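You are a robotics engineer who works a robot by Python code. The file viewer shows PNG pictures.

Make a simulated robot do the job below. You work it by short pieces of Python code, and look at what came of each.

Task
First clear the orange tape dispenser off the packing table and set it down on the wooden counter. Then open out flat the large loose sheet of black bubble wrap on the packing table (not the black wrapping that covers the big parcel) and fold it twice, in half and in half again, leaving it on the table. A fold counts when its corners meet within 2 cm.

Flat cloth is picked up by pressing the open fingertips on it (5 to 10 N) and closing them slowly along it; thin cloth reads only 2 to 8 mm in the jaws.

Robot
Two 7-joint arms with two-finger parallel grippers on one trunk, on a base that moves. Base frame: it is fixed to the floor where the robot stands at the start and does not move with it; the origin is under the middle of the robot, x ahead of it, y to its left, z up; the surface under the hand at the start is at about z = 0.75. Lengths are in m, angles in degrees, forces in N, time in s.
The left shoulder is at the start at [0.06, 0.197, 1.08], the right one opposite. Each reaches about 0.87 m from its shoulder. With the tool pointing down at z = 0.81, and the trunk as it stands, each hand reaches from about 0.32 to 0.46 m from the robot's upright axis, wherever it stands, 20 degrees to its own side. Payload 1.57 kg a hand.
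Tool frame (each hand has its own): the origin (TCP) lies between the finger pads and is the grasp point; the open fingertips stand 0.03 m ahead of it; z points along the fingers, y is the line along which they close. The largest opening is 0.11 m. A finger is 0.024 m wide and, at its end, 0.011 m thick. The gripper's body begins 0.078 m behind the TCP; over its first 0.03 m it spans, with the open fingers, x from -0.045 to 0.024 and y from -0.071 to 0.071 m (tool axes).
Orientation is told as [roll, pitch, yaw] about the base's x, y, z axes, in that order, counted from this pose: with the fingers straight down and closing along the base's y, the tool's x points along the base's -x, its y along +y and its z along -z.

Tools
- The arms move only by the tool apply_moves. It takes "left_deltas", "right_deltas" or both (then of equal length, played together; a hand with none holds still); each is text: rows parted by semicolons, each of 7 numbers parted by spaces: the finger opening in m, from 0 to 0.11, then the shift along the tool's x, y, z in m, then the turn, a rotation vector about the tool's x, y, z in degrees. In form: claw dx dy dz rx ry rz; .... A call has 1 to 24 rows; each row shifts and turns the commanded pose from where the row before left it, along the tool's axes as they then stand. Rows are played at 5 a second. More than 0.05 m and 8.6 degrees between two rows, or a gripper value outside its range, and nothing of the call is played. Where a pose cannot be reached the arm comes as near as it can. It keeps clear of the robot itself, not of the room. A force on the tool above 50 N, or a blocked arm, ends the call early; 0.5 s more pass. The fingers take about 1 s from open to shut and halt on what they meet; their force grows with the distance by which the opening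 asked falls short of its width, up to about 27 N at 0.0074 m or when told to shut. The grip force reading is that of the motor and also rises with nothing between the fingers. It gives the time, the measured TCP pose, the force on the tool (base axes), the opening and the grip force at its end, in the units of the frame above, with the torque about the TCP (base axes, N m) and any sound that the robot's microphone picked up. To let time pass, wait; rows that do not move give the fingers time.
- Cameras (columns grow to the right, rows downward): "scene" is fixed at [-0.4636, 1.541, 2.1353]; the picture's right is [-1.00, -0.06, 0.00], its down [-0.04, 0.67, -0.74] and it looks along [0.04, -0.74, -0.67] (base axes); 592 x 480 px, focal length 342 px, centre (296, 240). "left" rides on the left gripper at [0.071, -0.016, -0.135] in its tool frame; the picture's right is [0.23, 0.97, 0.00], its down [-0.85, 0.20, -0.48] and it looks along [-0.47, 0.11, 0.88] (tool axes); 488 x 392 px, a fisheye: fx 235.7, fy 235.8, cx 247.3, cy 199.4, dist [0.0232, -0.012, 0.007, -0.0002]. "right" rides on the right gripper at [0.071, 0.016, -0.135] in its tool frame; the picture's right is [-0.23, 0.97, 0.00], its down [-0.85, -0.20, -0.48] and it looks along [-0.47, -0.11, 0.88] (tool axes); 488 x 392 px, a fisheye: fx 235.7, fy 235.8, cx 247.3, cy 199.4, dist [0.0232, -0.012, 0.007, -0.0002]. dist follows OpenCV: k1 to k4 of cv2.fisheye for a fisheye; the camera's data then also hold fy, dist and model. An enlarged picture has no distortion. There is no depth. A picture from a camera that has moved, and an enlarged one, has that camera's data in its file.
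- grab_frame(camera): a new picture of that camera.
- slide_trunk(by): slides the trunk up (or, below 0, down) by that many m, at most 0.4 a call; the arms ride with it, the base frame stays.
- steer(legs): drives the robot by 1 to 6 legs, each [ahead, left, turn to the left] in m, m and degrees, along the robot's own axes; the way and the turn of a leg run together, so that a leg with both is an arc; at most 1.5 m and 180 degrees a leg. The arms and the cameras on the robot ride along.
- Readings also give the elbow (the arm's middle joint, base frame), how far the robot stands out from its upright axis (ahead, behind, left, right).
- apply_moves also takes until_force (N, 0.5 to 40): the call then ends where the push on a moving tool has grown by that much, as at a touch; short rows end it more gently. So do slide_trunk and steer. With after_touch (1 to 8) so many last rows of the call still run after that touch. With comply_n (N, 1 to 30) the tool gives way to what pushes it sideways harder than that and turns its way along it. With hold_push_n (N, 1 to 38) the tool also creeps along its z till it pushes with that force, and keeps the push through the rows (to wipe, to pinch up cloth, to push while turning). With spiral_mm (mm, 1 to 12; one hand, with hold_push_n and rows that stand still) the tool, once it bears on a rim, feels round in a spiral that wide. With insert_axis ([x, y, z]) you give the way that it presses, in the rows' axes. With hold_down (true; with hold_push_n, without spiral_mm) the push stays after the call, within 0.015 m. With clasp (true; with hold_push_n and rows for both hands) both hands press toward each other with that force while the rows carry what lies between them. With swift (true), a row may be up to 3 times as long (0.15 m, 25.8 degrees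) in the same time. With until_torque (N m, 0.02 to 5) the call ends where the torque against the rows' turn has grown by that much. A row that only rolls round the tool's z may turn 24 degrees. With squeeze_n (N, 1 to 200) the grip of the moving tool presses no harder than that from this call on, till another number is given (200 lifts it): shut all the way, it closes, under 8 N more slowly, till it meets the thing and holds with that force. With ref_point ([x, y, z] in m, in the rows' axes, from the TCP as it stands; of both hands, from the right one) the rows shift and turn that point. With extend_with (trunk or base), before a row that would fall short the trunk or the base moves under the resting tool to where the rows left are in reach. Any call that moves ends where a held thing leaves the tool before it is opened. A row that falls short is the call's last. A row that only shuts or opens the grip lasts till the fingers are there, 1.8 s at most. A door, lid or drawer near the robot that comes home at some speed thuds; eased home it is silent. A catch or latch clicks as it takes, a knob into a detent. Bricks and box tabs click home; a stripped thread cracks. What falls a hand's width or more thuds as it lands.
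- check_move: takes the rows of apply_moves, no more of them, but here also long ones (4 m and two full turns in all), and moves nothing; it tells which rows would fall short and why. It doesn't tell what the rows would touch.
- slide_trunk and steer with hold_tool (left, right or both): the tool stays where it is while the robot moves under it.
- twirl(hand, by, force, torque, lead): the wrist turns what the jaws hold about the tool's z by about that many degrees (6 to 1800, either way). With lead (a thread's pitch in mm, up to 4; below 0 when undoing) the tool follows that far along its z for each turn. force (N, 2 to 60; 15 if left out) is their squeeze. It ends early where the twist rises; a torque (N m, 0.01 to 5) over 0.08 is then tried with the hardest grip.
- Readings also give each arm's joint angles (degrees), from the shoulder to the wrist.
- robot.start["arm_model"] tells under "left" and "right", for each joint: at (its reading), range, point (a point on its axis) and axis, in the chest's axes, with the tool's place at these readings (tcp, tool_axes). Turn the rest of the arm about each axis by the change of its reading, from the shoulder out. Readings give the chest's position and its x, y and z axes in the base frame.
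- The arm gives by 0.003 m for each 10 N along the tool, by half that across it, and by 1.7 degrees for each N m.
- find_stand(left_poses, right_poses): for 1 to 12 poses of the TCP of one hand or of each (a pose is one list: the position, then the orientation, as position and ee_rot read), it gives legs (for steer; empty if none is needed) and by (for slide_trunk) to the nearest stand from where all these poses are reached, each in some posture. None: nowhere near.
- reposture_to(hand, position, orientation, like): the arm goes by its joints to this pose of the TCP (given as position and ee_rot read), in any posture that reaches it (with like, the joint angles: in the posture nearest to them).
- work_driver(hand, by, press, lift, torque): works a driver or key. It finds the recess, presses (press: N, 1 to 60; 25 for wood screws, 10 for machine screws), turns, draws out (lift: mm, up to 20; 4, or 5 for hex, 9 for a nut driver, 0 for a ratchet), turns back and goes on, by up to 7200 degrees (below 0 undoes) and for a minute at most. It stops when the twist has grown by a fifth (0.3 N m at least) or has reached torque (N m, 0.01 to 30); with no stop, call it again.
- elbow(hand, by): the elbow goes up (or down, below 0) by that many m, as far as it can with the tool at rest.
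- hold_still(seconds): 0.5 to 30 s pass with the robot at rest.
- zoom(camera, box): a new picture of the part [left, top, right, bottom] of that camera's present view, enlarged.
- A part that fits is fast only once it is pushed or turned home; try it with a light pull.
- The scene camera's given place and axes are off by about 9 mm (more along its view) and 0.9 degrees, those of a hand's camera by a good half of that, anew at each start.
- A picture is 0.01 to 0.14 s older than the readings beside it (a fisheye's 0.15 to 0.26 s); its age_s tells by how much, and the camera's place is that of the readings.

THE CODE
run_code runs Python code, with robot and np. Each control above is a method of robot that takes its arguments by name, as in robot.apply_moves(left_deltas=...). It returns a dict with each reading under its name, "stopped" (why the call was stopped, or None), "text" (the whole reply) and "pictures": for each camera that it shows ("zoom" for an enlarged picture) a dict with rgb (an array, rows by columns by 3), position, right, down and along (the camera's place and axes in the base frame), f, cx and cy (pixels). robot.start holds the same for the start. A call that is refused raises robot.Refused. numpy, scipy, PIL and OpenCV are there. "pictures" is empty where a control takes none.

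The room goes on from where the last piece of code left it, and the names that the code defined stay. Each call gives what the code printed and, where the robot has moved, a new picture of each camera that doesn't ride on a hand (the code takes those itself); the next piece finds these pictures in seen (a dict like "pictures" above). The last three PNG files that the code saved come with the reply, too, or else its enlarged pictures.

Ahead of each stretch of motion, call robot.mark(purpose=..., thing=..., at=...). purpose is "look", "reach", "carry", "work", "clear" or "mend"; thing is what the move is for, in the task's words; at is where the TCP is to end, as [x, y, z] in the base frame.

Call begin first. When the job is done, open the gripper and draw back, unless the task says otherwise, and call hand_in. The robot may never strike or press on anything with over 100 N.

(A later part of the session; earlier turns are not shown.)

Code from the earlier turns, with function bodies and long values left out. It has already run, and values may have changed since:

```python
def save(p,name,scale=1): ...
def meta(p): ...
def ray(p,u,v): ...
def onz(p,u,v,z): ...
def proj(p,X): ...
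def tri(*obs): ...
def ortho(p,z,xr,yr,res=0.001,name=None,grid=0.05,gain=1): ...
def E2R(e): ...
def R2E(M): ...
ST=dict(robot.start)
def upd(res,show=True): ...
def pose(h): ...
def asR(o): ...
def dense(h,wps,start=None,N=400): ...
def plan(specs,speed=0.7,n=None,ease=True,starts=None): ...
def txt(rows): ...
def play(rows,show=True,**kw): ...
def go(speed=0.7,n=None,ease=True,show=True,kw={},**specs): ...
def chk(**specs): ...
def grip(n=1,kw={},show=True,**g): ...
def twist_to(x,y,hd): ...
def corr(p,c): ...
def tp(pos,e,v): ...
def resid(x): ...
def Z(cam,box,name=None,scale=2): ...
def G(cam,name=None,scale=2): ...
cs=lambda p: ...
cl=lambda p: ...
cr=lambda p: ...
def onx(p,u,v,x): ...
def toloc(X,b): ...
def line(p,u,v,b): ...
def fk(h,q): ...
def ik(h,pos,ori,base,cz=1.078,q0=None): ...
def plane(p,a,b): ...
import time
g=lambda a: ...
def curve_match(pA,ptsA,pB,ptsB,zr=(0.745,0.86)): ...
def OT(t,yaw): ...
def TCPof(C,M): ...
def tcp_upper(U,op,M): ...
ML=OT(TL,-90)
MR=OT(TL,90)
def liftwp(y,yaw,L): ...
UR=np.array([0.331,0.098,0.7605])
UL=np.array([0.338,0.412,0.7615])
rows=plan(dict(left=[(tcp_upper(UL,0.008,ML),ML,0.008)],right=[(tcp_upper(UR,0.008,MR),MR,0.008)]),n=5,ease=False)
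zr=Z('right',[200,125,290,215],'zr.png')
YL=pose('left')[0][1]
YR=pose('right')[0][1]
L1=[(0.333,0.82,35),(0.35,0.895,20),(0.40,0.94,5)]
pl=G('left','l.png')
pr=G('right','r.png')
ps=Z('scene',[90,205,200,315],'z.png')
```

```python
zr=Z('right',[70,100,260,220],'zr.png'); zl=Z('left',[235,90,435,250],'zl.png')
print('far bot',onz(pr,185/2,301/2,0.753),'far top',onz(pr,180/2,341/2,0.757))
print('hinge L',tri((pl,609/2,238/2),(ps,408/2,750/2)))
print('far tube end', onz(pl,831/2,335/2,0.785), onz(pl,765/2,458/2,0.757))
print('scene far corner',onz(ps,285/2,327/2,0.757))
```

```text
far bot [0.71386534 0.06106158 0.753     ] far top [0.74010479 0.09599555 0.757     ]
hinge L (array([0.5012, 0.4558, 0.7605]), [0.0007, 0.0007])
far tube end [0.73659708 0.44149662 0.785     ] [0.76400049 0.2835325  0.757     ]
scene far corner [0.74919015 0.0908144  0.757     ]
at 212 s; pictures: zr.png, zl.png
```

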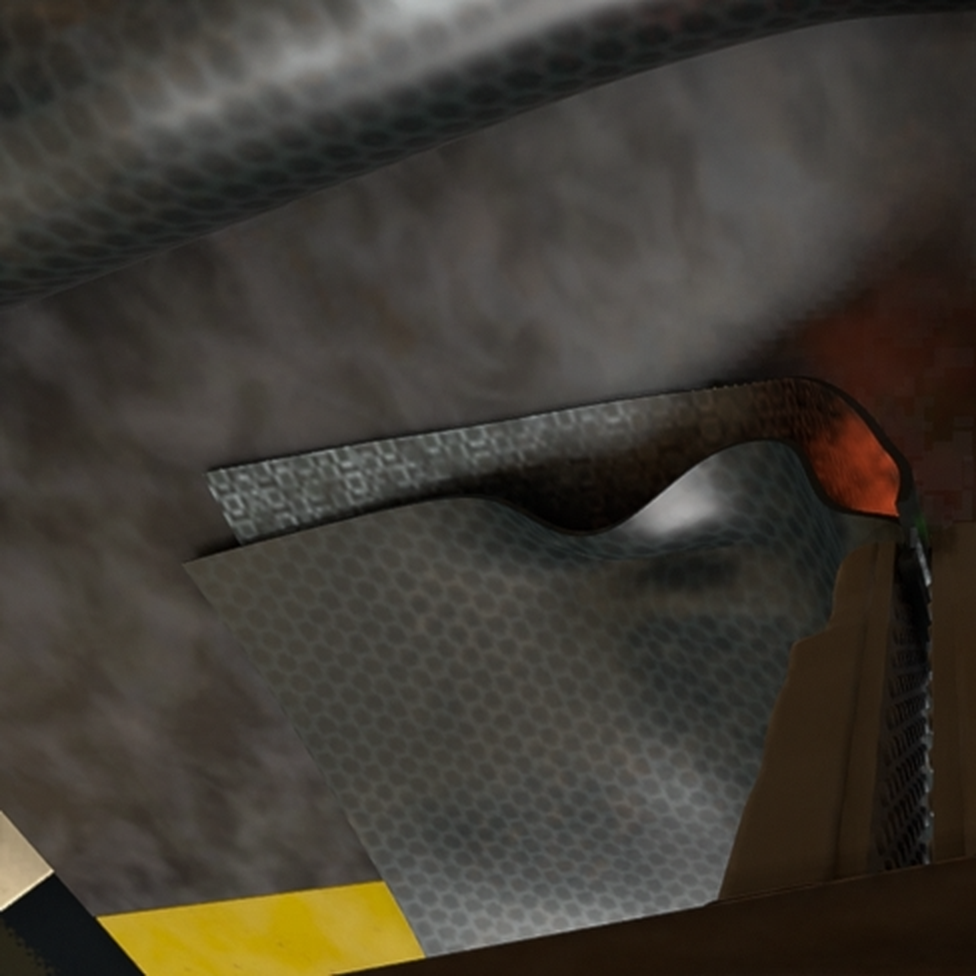

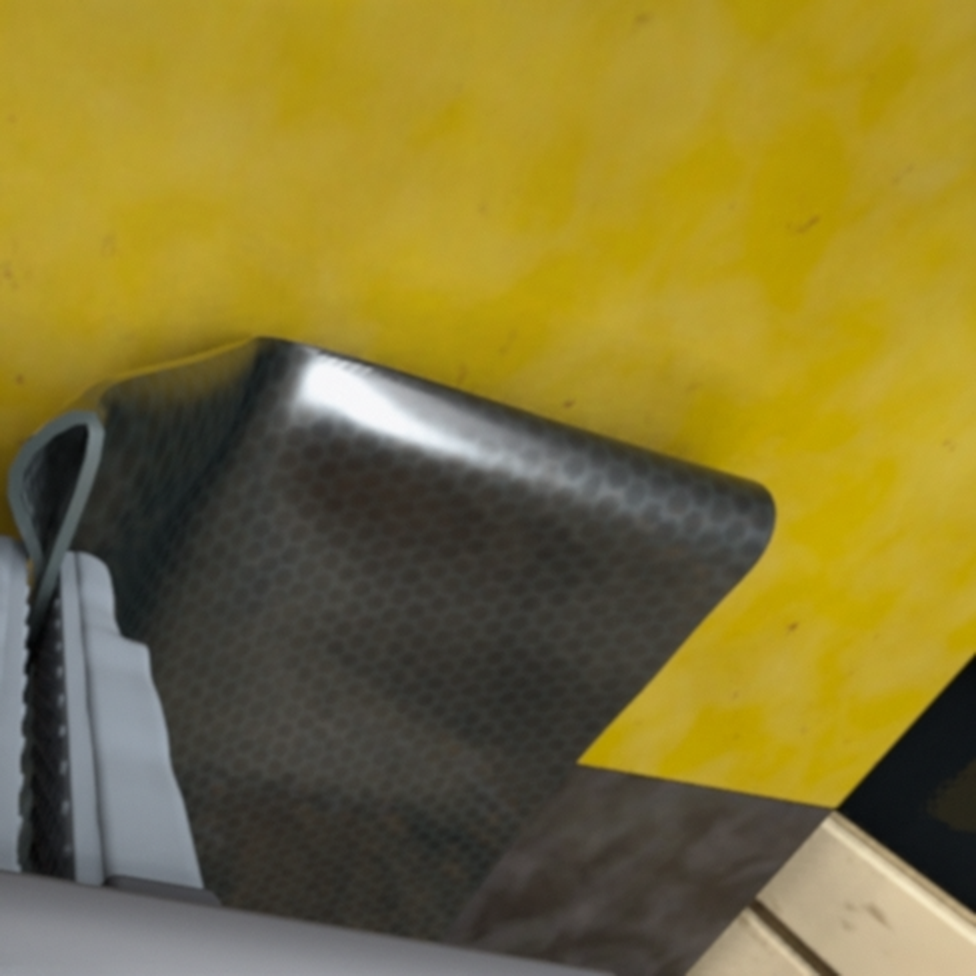

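```python
print('top far corner',tri((zr,184/2,563/2),(ps,285/2,327/2)))
L2=[(0.37,0.957,7),(0.335,0.965,8)]
robot.mark(purpose="work", thing="second fold of the bubble wrap: draw the sheet within reach", at=[0.331,0.098,0.995])
res=go(n=8,left=liftwp(0.412,-90,L2),right=liftwp(0.099,90,L2))
time.sleep(0.5)
pl=G('left','l.png'); pr=G('right','r.png'); ps=Z('scene',[90,205,200,315],'z.png')
```

```text
top far corner (array([0.7453, 0.0944, 0.7592]), [0.0014, 0.0014])
t 213.6 stopped: None
  left [0.3317, 0.411, 0.9941] [7.9, 0.0, -90.2] F [-0.2, 0.2, 0.3] op 0.005 gf 27.0 q [46.2, 27.6, 24.0, 90.4, -8.9, 57.0, -111.7]
  right [0.3317, 0.0986, 0.9942] [-7.5, -0.2, 90.3] F [-0.8, -0.8, -0.5] op 0.0049 gf 26.9 q [-1.7, 47.4, 60.5, 77.8, -47.9, 73.9, -25.8]
  base [-0.1657, -0.0095, 0.3] chest [-0.1633, -0.0092, 1.0785]
   ["left joints allow a turn about the tool's z of: [90.0, -330.0]", "right joints allow a turn about the tool's z of: [210.0, -150.0]", 'stops so far: 1']
at 214 s; pictures: scene, l.png, r.png, z.png
```

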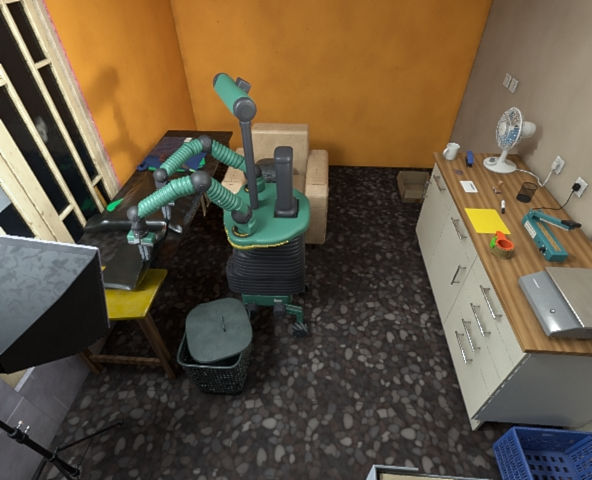

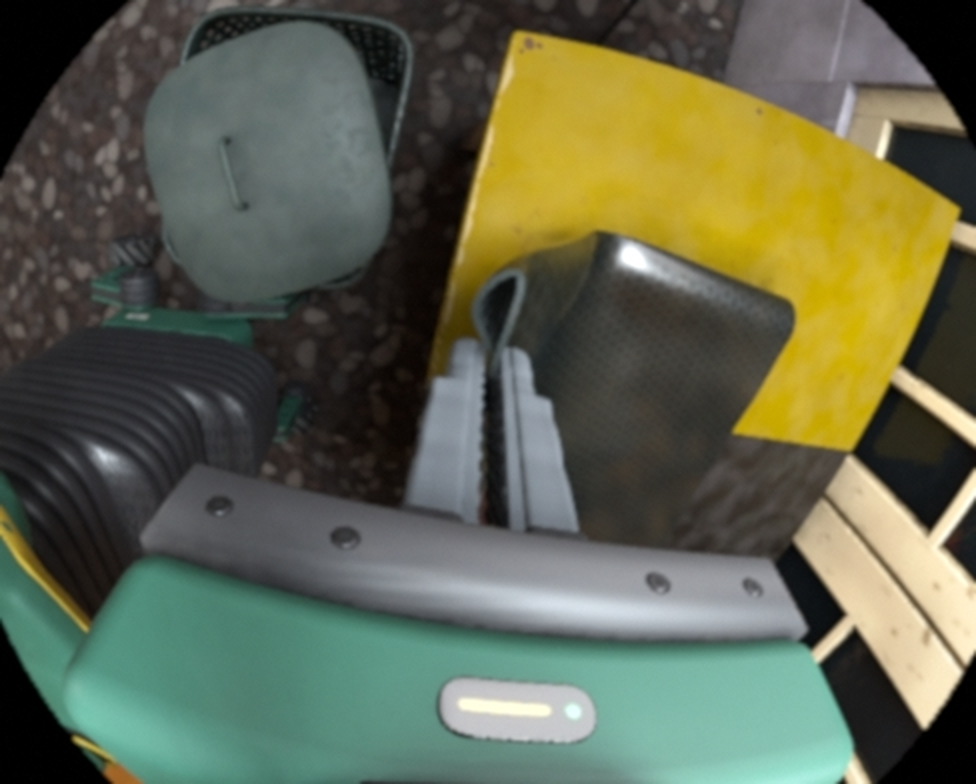

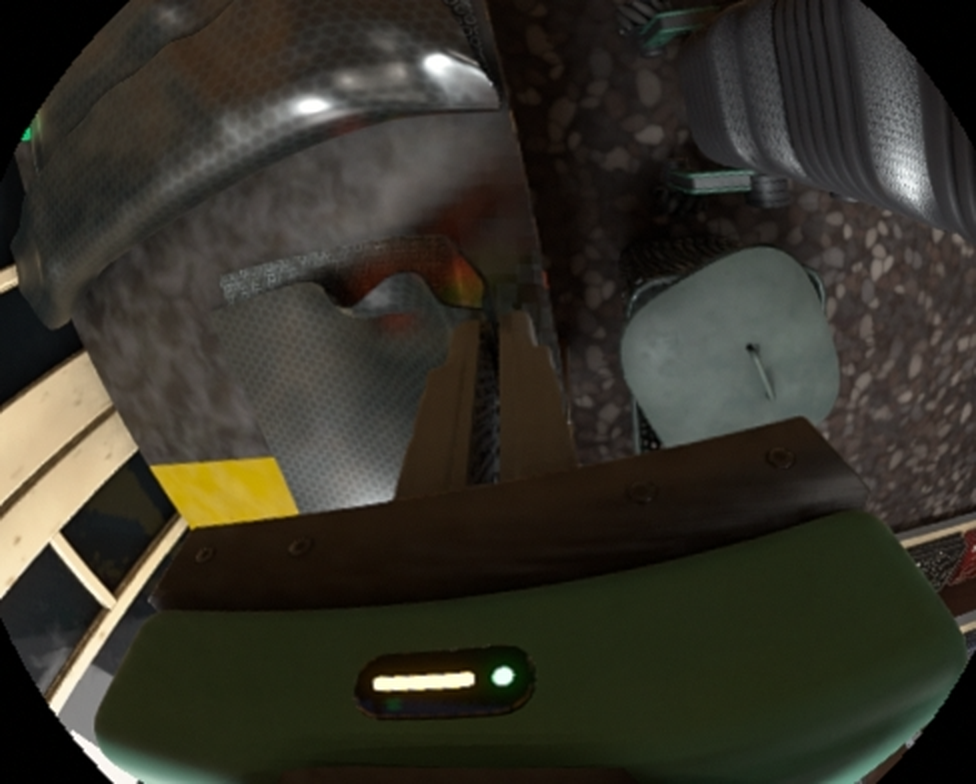

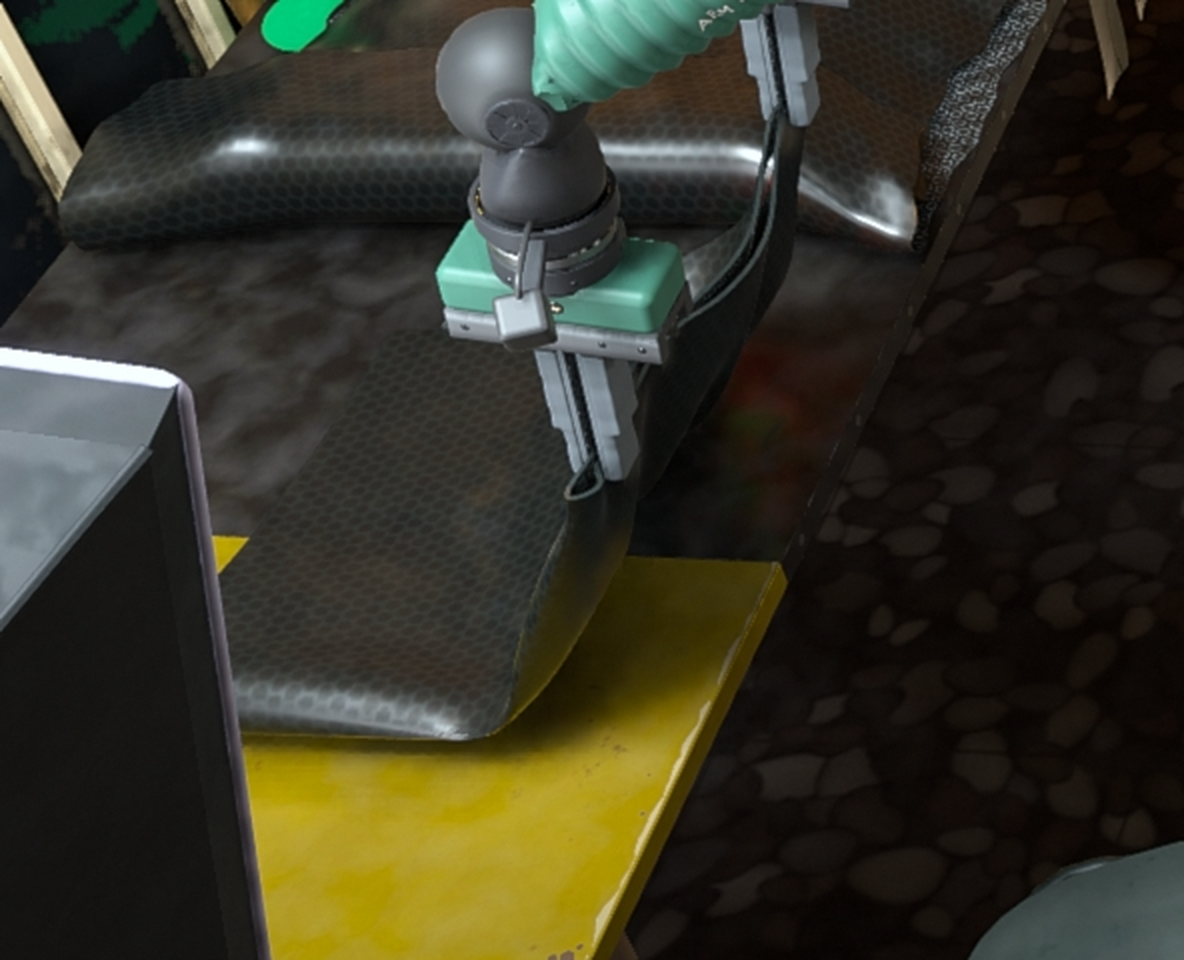

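```python
zr=Z('right',[90,100,260,220],'zr.png'); zl=Z('left',[235,90,435,250],'zl.png')
print('far bot',onz(pr,221/2,276/2,0.753),'far top',onz(pr,210/2,310/2,0.757))
print('hinge L',tri((pl,598/2,232/2),(ps,490/2,737/2)))
print('far tube end', onz(pl,792/2,308/2,0.785), onz(pl,734/2,433/2,0.76))
print('scene far corner',onz(ps,385/2,329/2,0.757))
```

```text
far bot [0.637256   0.06020475 0.753     ] far top [0.66675872 0.08881487 0.757     ]
hinge L (array([0.4439, 0.4561, 0.7758]), [0.0027, 0.0027])
far tube end [0.65897823 0.44393732 0.785     ] [0.68384068 0.28463668 0.76      ]
scene far corner [0.67896603 0.08990536 0.757     ]
at 214 s; pictures: zr.png, zl.png
```

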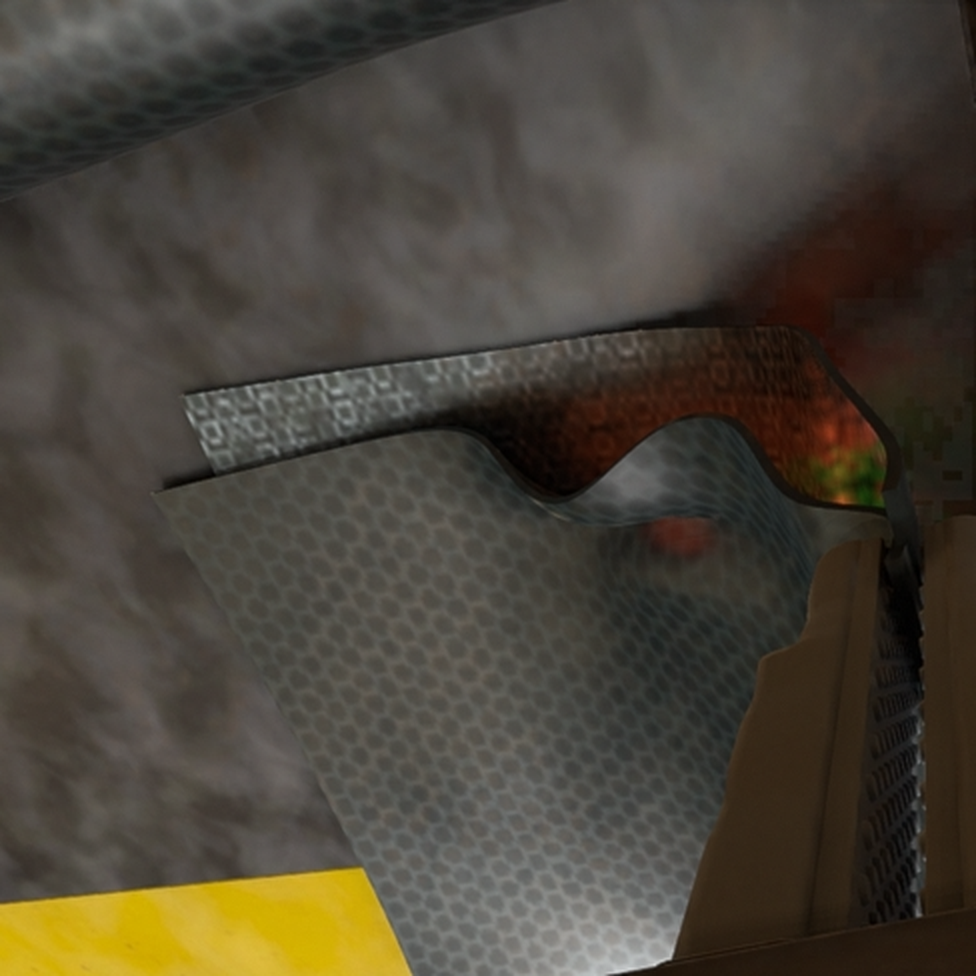

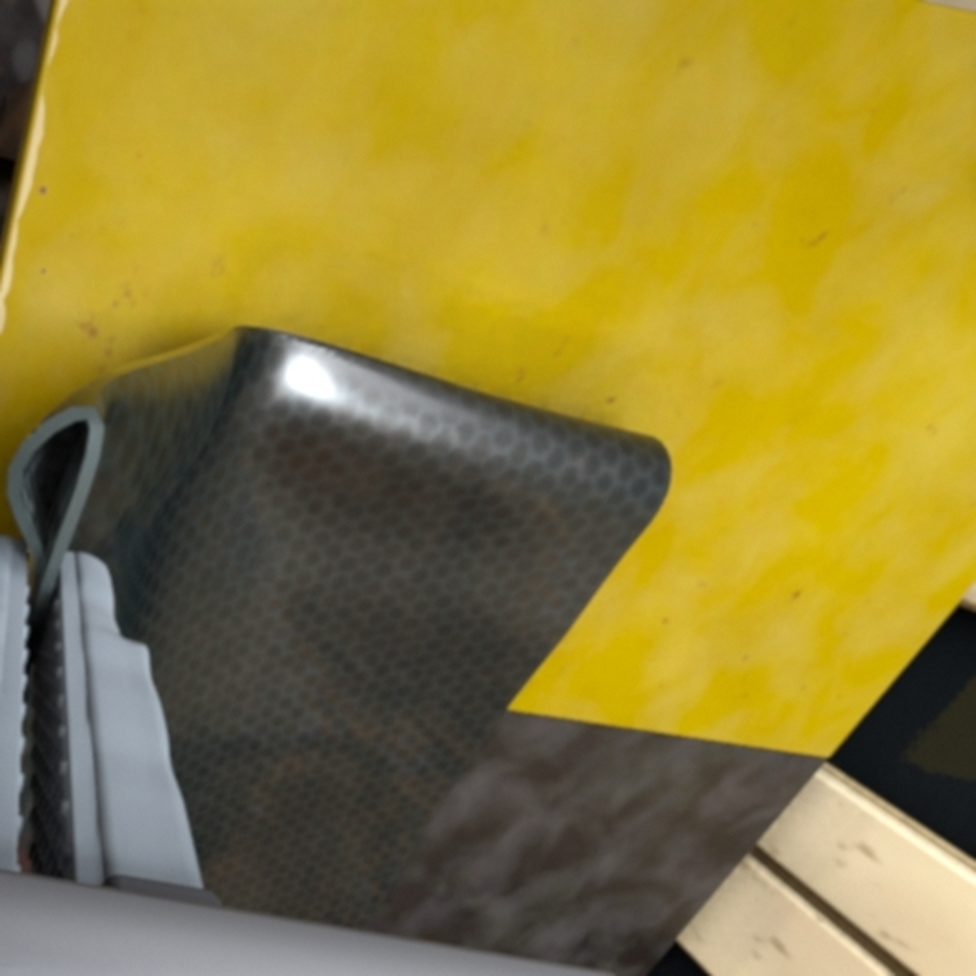

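```python
for x,t in [(0.60,-25),(0.60,-30),(0.61,-20),(0.62,-20),(0.59,-30),(0.58,-35),(0.60,-35)]:
    for cz in [1.078,1.13,1.18]:
        o=[]
        for h,y,yaw in [('left',0.412,-90),('right',0.105,90)]:
            o.append(ik(h,TCPof([x,y,0.79],OT(t,yaw)),OT(t,yaw),[0.11,-0.01,0],cz=cz,q0=ST[h+'_joint angles']))
        print(x,t,cz,o)
```

```text
0.6 -25 1.078 [(array([  27.,   70.,   12.,   49.,  -20.,   86., -105.]), 0.0), (array([-25.,  89.,  46.,  13., -32., 101., -55.]), 4.4)]
0.6 -25 1.13 [(array([  27.,   77.,   11.,   46.,  -20.,   83., -105.]), 0.0), (array([-25.,  93.,  41.,  13., -29.,  96., -56.]), 7.6)]
0.6 -25 1.18 [(array([  26.,   85.,   11.,   38.,  -20.,   81., -105.]), 0.0), (array([-26.,  98.,  38.,  13., -27.,  90., -58.]), 12.9)]
0.6 -30 1.078 [(array([  25.,   78.,   11.,   34.,  -21.,   97., -107.]), 0.0), (array([-26.,  88.,  29.,  13., -14., 101., -57.]), 16.0)]
0.6 -30 1.13 [(array([  24.,   87.,   11.,   26.,  -21.,   96., -108.]), 0.0), (array([-26.,  93.,  28.,  13., -13.,  96., -59.]), 19.4)]
0.6 -30 1.18 [(array([  23.,   98.,    8.,   13.,  -19.,   97., -109.]), 3.7), (array([-26.,  97.,  26.,  13., -13.,  90., -60.]), 24.8)]
0.61 -20 1.078 [(array([  29.,   66.,   13.,   56.,  -19.,   79., -105.]), 0.0), (array([-20.,  86.,  58.,  25., -46.,  96., -49.]), 0.0)]
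0.61 -20 1.13 [(array([  28.,   72.,   12.,   53.,  -20.,   75., -104.]), 0.0), (array([-25.,  94.,  56.,  13., -45.,  95., -55.]), 0.8)]
0.61 -20 1.18 [(array([  27.,   80.,   11.,   48.,  -20.,   73., -105.]), 0.0), (array([-26.,  98.,  43.,  13., -34.,  88., -57.]), 5.8)]
0.62 -20 1.078 [(array([  28.,   69.,   13.,   51.,  -19.,   81., -105.]), 0.0), (array([-25.,  89.,  50.,  13., -39.,  99., -55.]), 3.0)]
0.62 -20 1.13 [(array([  27.,   75.,   12.,   48.,  -19.,   78., -105.]), 0.0), (array([-25.,  93.,  43.,  13., -33.,  93., -56.]), 5.8)]
0.62 -20 1.18 [(array([  27.,   83.,   11.,   42.,  -20.,   76., -105.]), 0.0), (array([-26.,  97.,  38.,  13., -29.,  87., -58.]), 10.7)]
0.59 -30 1.078 [(array([  26.,   74.,   11.,   42.,  -21.,   93., -106.]), 0.0), (array([-25.,  89.,  35.,  13., -19., 103., -56.]), 10.8)]
0.59 -30 1.13 [(array([  25.,   82.,   11.,   37.,  -21.,   91., -106.]), 0.0), (array([-26.,  94.,  33.,  13., -18.,  97., -58.]), 14.3)]
0.59 -30 1.18 [(array([  24.,   93.,   10.,   24.,  -21.,   92., -108.]), 0.0), (array([-26.,  98.,  30.,  13., -16.,  91., -59.]), 19.9)]
0.58 -35 1.078 [(array([  25.,   80.,   10.,   33.,  -22.,  101., -107.]), 0.0), (array([-25.,  90.,  29.,  13., -11., 104., -57.]), 16.9)]
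0.58 -35 1.13 [(array([  24.,   90.,   10.,   21.,  -22.,  102., -109.]), 0.0), (array([-26.,  94.,  24.,  13.,  -7.,  99., -59.]), 20.9)]
0.58 -35 1.18 [(array([  22.,   99.,    5.,   13.,  -17.,  100., -110.]), 5.8), (array([-26.,  98.,  24.,  13.,  -8.,  93., -60.]), 26.9)]
0.6 -35 1.078 [(array([  22.,   89.,    7.,   13.,  -19.,  109., -111.]), 5.7), (array([-26.,  88.,  15.,  13.,   2., 102., -59.]), 27.5)]
0.6 -35 1.13 [(array([  21.,   94.,    2.,   13.,  -14.,  103., -111.]), 10.1), (array([-25.,  93.,  21.,  13.,  -4.,  97., -60.]), 31.2)]
0.6 -35 1.18 [(array([  21.,   98.,   -0.,   13.,  -12.,   98., -110.]), 16.4), (array([-25.,  98.,  25.,  13.,  -9.,  91., -61.]), 36.8)]
at 214 s; pictures: none, as the robot has not moved
```

```python
L3=[(0.272,0.952,12)]
robot.mark(purpose="work", thing="second fold of the bubble wrap: draw the sheet within reach", at=[0.266,0.098,0.981])
res=go(n=6,left=liftwp(0.415,-90,L3),right=liftwp(0.099,90,L3))
time.sleep(0.5)
pl=G('left','l.png'); pr=G('right','r.png'); ps=Z('scene',[90,205,200,315],'z.png')
```

```text
t 215.2 stopped: None
  left [0.2654, 0.4157, 0.9825] [11.8, 0.0, -89.7] F [0.1, -0.4, 0.2] op 0.005 gf 26.4 q [56.7, 17.4, 25.7, 108.7, -1.6, 45.5, -121.9]
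  right [0.266, 0.0978, 0.981] [-12.2, -0.1, 90.1] F [-0.1, 0.1, -0.3] op 0.0049 gf 27.0 q [1.4, 37.9, 62.8, 98.1, -49.4, 63.5, -12.6]
  base [-0.1657, -0.0095, 0.3] chest [-0.1646, -0.0097, 1.0783]
   ["left joints allow a turn about the tool's z of: [100.0, -340.0]", "right joints allow a turn about the tool's z of: [190.0, -170.0]", 'stops so far: 1']
at 215 s; pictures: scene, l.png, r.png, z.png
```

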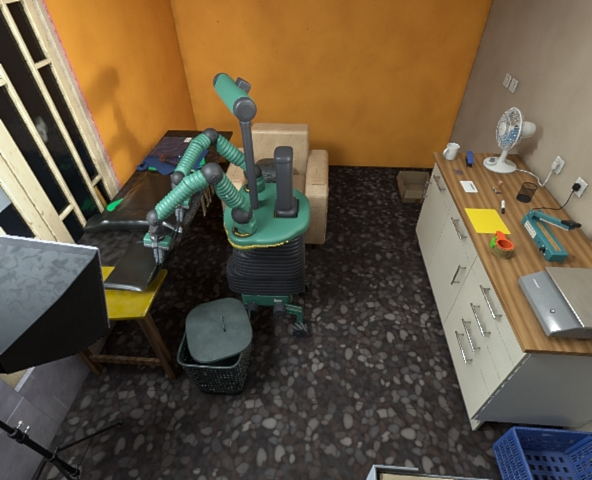

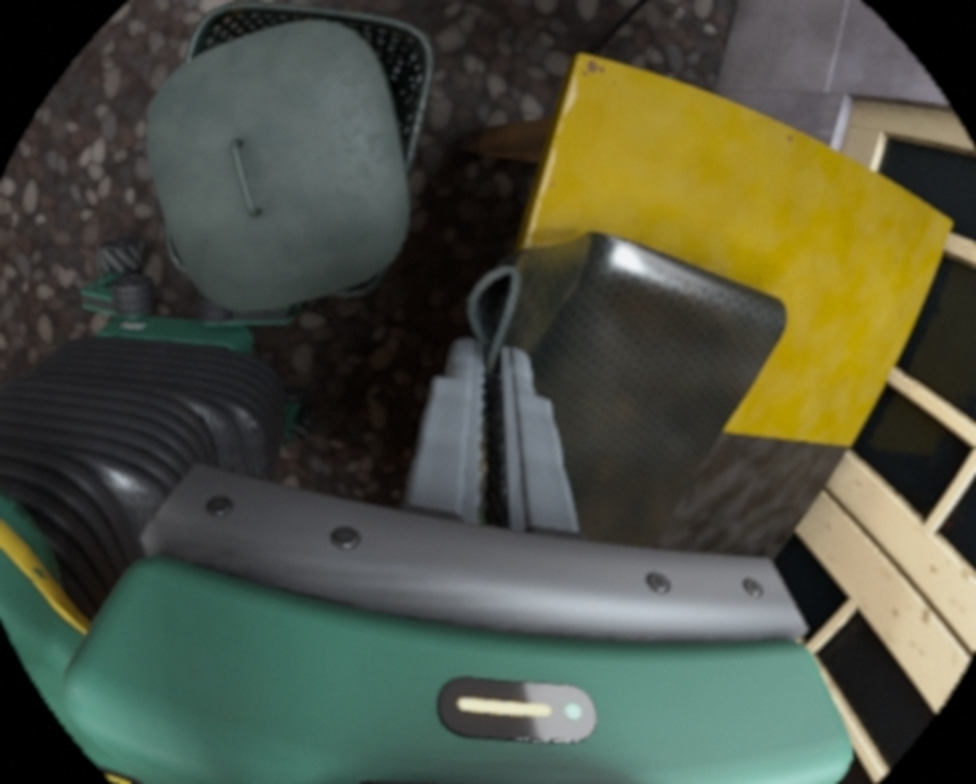

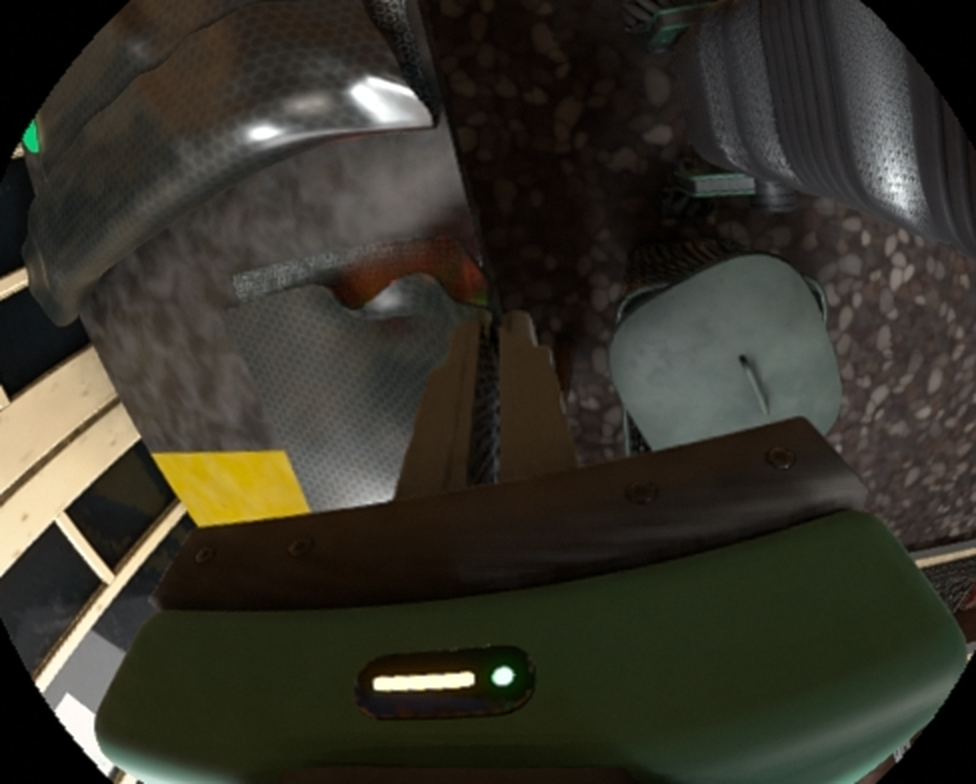

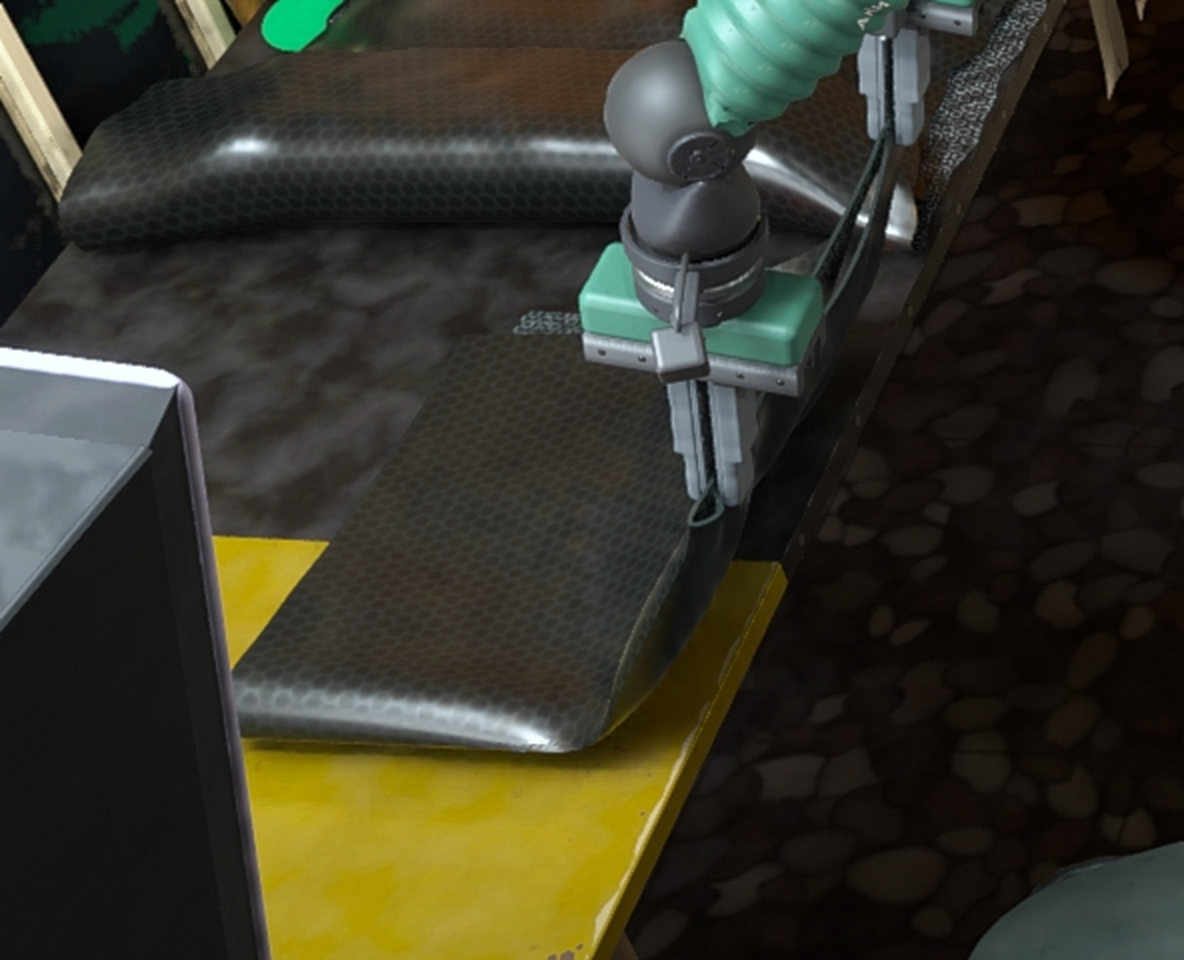

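```python
print('far bot',tri((pr,233/2,276/2),(ps,527/2,311/2)),onz(pr,233/2,276/2,0.753),onz(ps,527/2,311/2,0.753))
print('far top',tri((pr,223/2,309/2),(ps,462/2,335/2)),onz(pr,223/2,309/2,0.757),onz(ps,462/2,335/2,0.757))
print('hinge L',tri((pl,592/2,233/2),(ps,582/2,749/2)))
print('far edge at colour border',tri((pl,724/2,432/2),(ps,329/2,542/2)),onz(pr,287/2,451/2,0.76))
print('far tube end', onz(pl,782/2,303/2,0.775))
zr=Z('right',[90,100,260,220],'zr.png')
```

```text
far bot (array([0.5899, 0.0635, 0.7514]), [0.0019, 0.0019]) [0.58549794 0.06350733 0.753     ] [0.59107531 0.06338476 0.753     ]
far top (array([0.6223, 0.0929, 0.7539]), [0.0026, 0.0026]) [0.61496732 0.092523   0.757     ] [0.62313778 0.09365156 0.757     ]
hinge L (array([0.387 , 0.4606, 0.7726]), [0.0034, 0.0034])
far edge at colour border (array([0.6282, 0.2882, 0.7589]), [0.0018, 0.0018]) [0.61717535 0.27498    0.76      ]
far tube end [0.61101292 0.45130303 0.775     ]
at 215 s; pictures: zr.png
```

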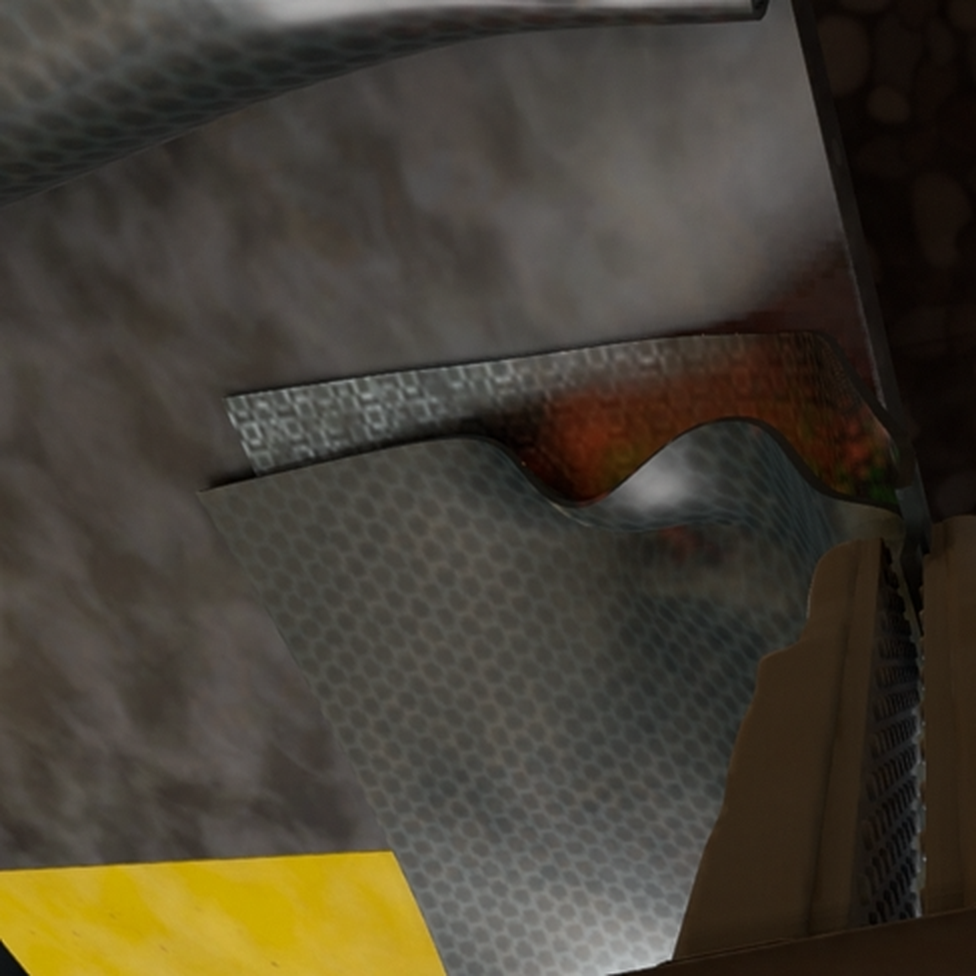

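```python
L4=[(0.34,0.960,6),(0.408,0.958,0)]
chk(left=liftwp(0.416,-90,L4),right=liftwp(0.100,90,L4))
robot.mark(purpose="work", thing="second fold of the bubble wrap: swing the flap over", at=[0.408,0.10,0.988])
res=go(n=10,left=liftwp(0.416,-90,L4),right=liftwp(0.100,90,L4))
time.sleep(0.5)
pl=G('left','l.png'); pr=G('right','r.png'); ps=Z('scene',[90,205,200,315],'z.png')
```

```text
every row is in reach
t 217.7 stopped: None
  left [0.409, 0.4151, 0.9873] [0.4, -0.1, -90.3] F [-0.1, 0.6, -0.1] op 0.005 gf 27.1 q [33.3, 47.9, 20.5, 56.3, -15.2, 77.6, -106.8]
  right [0.4104, 0.1, 0.9893] [-0.4, 0.1, 89.7] F [0.2, -1.3, 0.7] op 0.0049 gf 27.1 q [-17.0, 65.2, 54.0, 32.7, -47.8, 93.3, -46.3]
  base [-0.1657, -0.0095, 0.3] chest [-0.1633, -0.0099, 1.0785]
   ["left joints allow a turn about the tool's z of: [70.0, -300.0]", "right joints allow a turn about the tool's z of: [220.0, -120.0]", 'stops so far: 1']
at 218 s; pictures: scene, l.png, r.png, z.png
```

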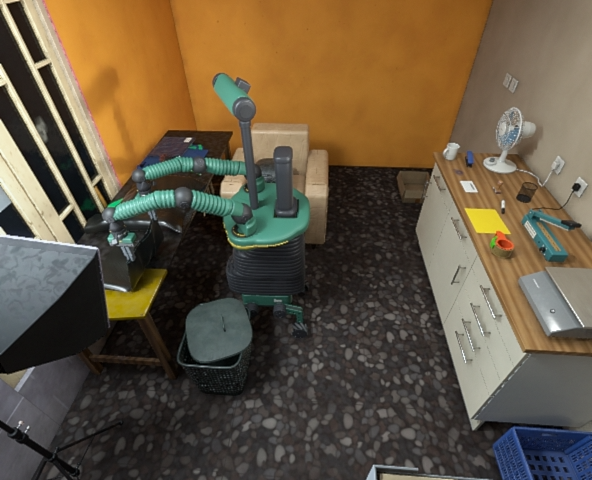

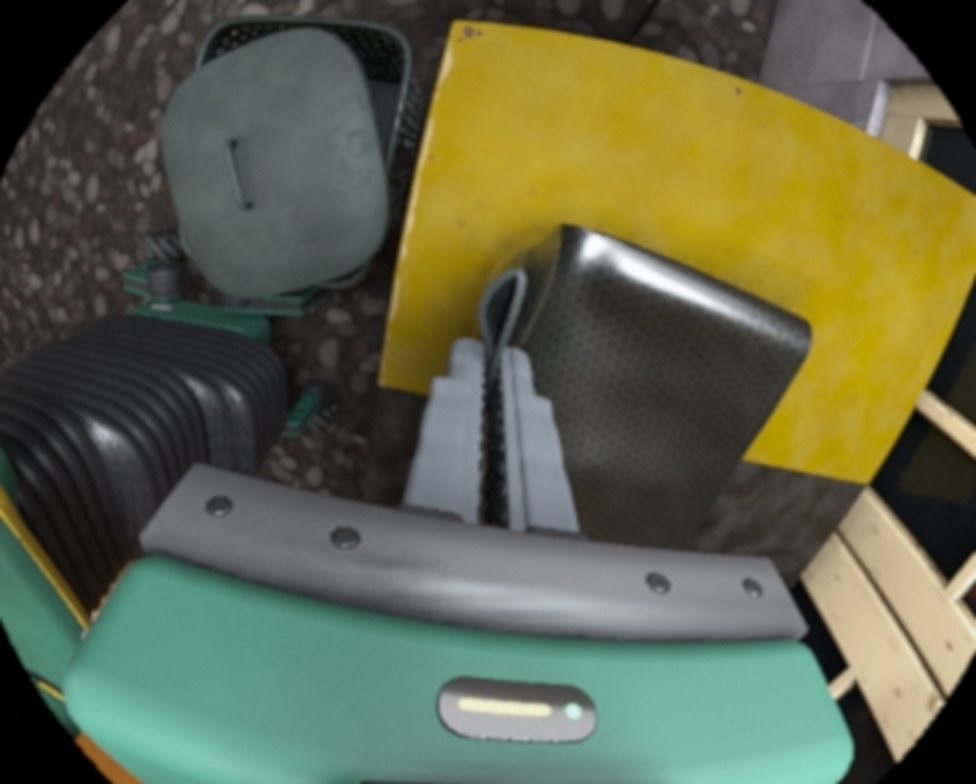

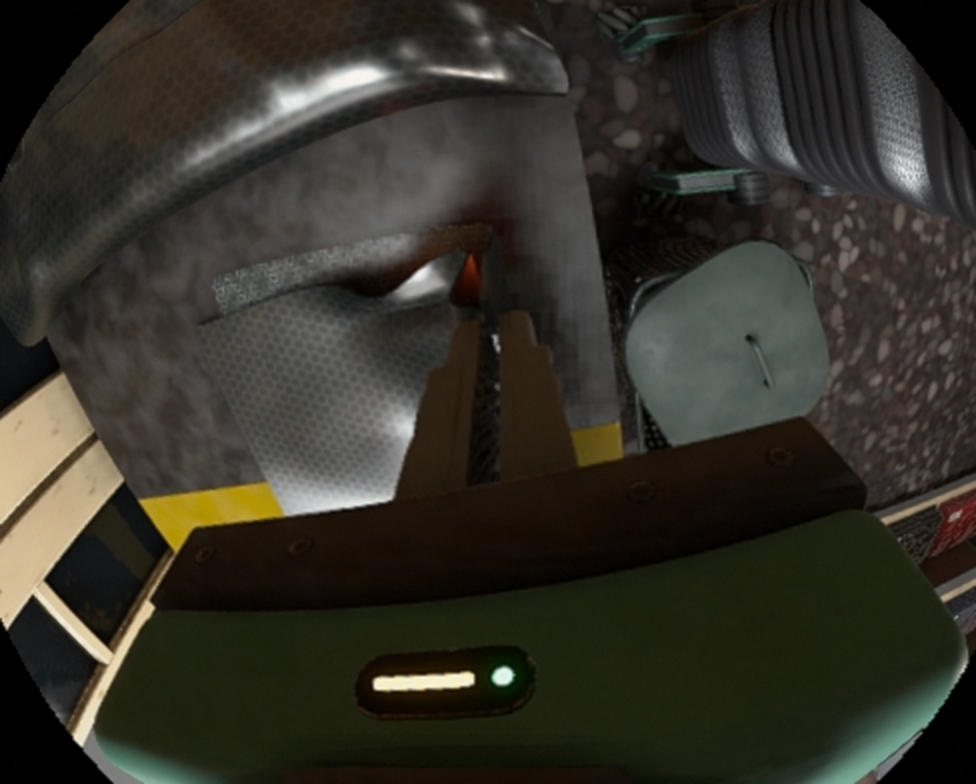

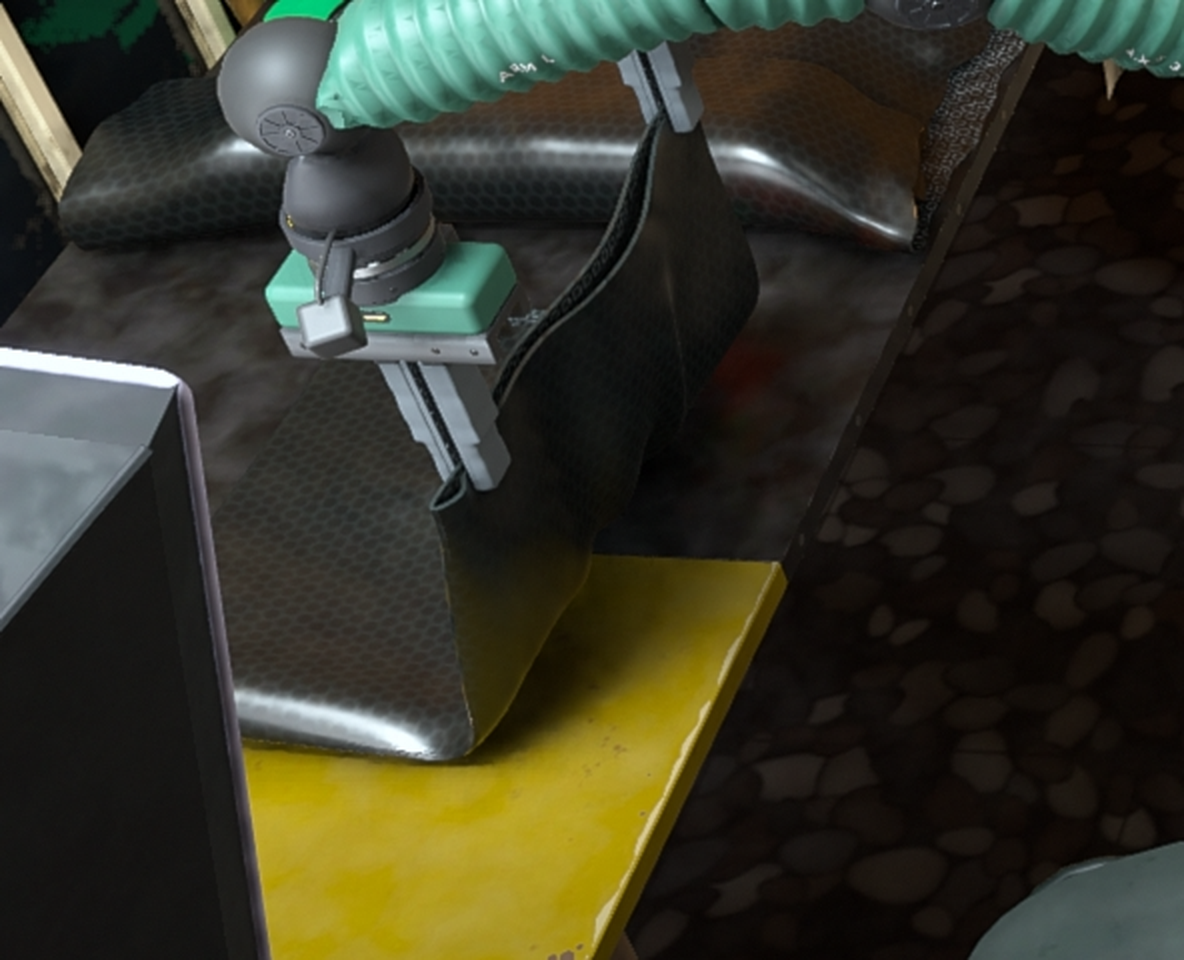

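```python
print('far bot',onz(pr,213/2,279/2,0.753))
print('far top',onz(pr,197/2,324/2,0.755))
print('hinge L',tri((pl,562/2,225/2),(ps,468/2,755/2)))
print('far edge at colour border',onz(pl,744/2,460/2,0.759),onz(pr,268/2,482/2,0.759))
print('far tube end', onz(pl,808/2,327/2,0.775))
zr=Z('right',[90,100,260,220],'zr.png');zl=Z('left',[225,90,425,250],'zl.png')
```

```text
far bot [0.66316919 0.05493352 0.753     ]
far top [0.70049468 0.08844598 0.755     ]
hinge L (array([0.4582, 0.4613, 0.7664]), [0.0027, 0.0027])
far edge at colour border [0.71264249 0.2870036  0.759     ] [0.70893176 0.27333136 0.759     ]
far tube end [0.69768221 0.44270743 0.775     ]
at 218 s; pictures: zr.png, zl.png
```

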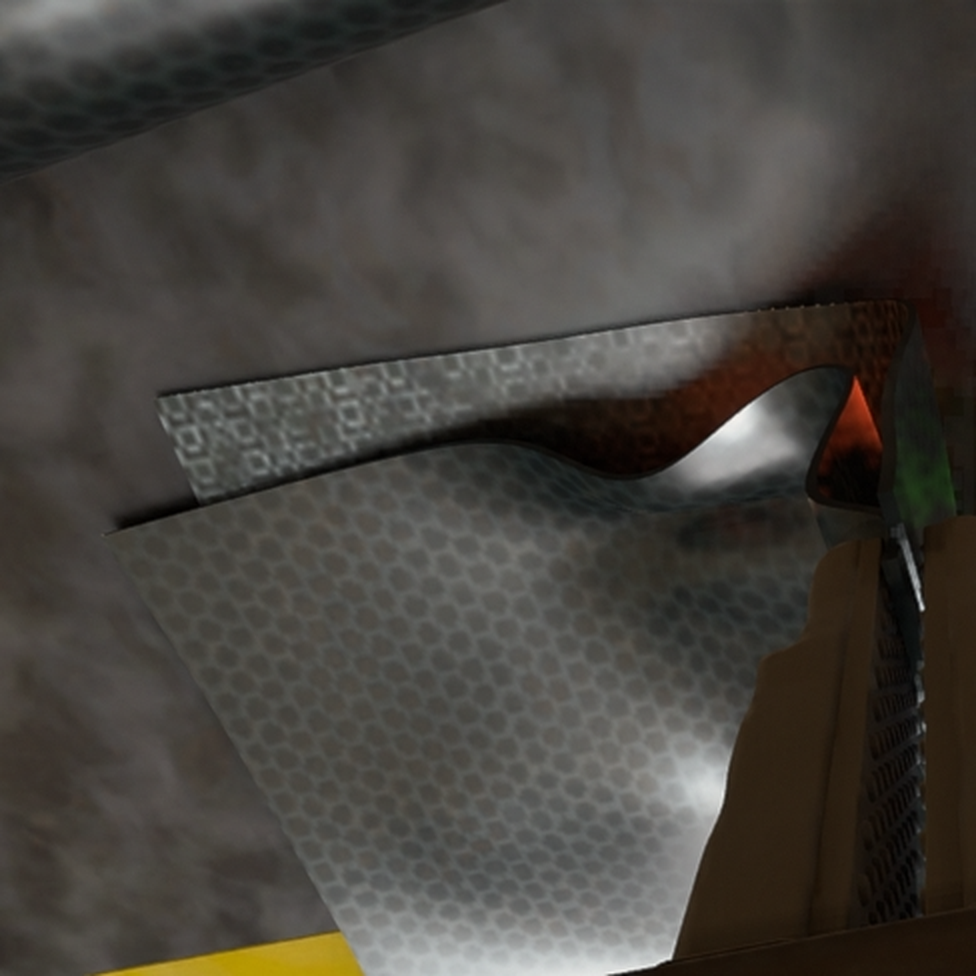

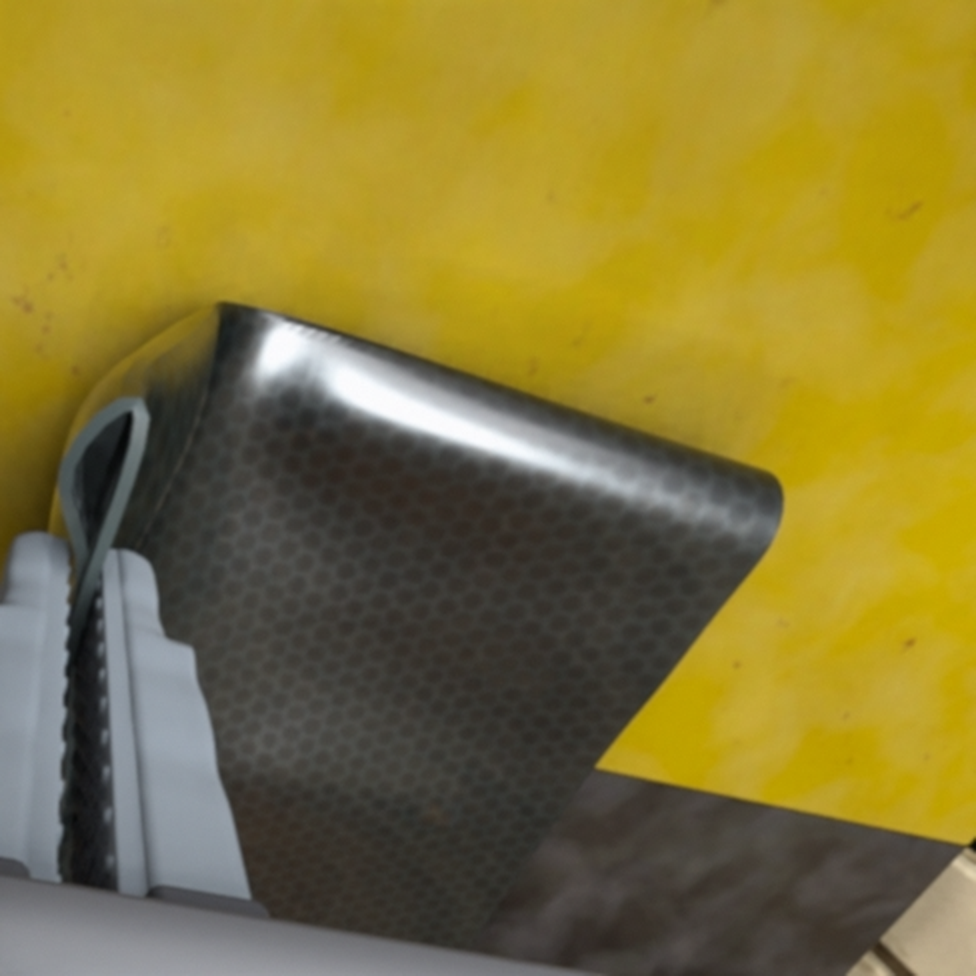

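```python
robot.mark(purpose="mend", thing="second fold of the bubble wrap: the sheet slid ahead; draw it back for a brisk swing", at=[0.268,0.10,0.98])
leg=twist_to(-0.04,-0.010,0.0); print(leg)
res=robot.steer(legs=[leg],hold_tool='both'); upd(res,True)
L5=[(0.272,0.948,6)]
L6=[(0.39,0.955,0),(0.51,0.915,-8)]
chk(left=liftwp(0.416,-90,L5+L6),right=liftwp(0.100,90,L5+L6))
```

```text
[0.12569840382485725, -0.0008290806881465431, -0.30000000000001137]
t 221.3 stopped: None
  left [0.4099, 0.413, 0.9866] [0.3, -0.1, -90.2] F [0.2, -0.4, -0.1] op 0.005 gf 27.2 q [46.9, 25.3, 21.7, 94.5, -10.2, 61.8, -112.6]
  right [0.4086, 0.0987, 0.9896] [-0.1, 0.0, 89.8] F [0.3, -1.4, -0.1] op 0.0049 gf 26.6 q [-0.9, 47.2, 63.0, 81.5, -42.4, 76.5, -24.0]
  base [-0.0395, -0.0142, -0.0] chest [-0.0384, -0.0098, 1.0788]
   ['stops so far: 1']
every row is in reach
at 221 s; pictures: scene
```

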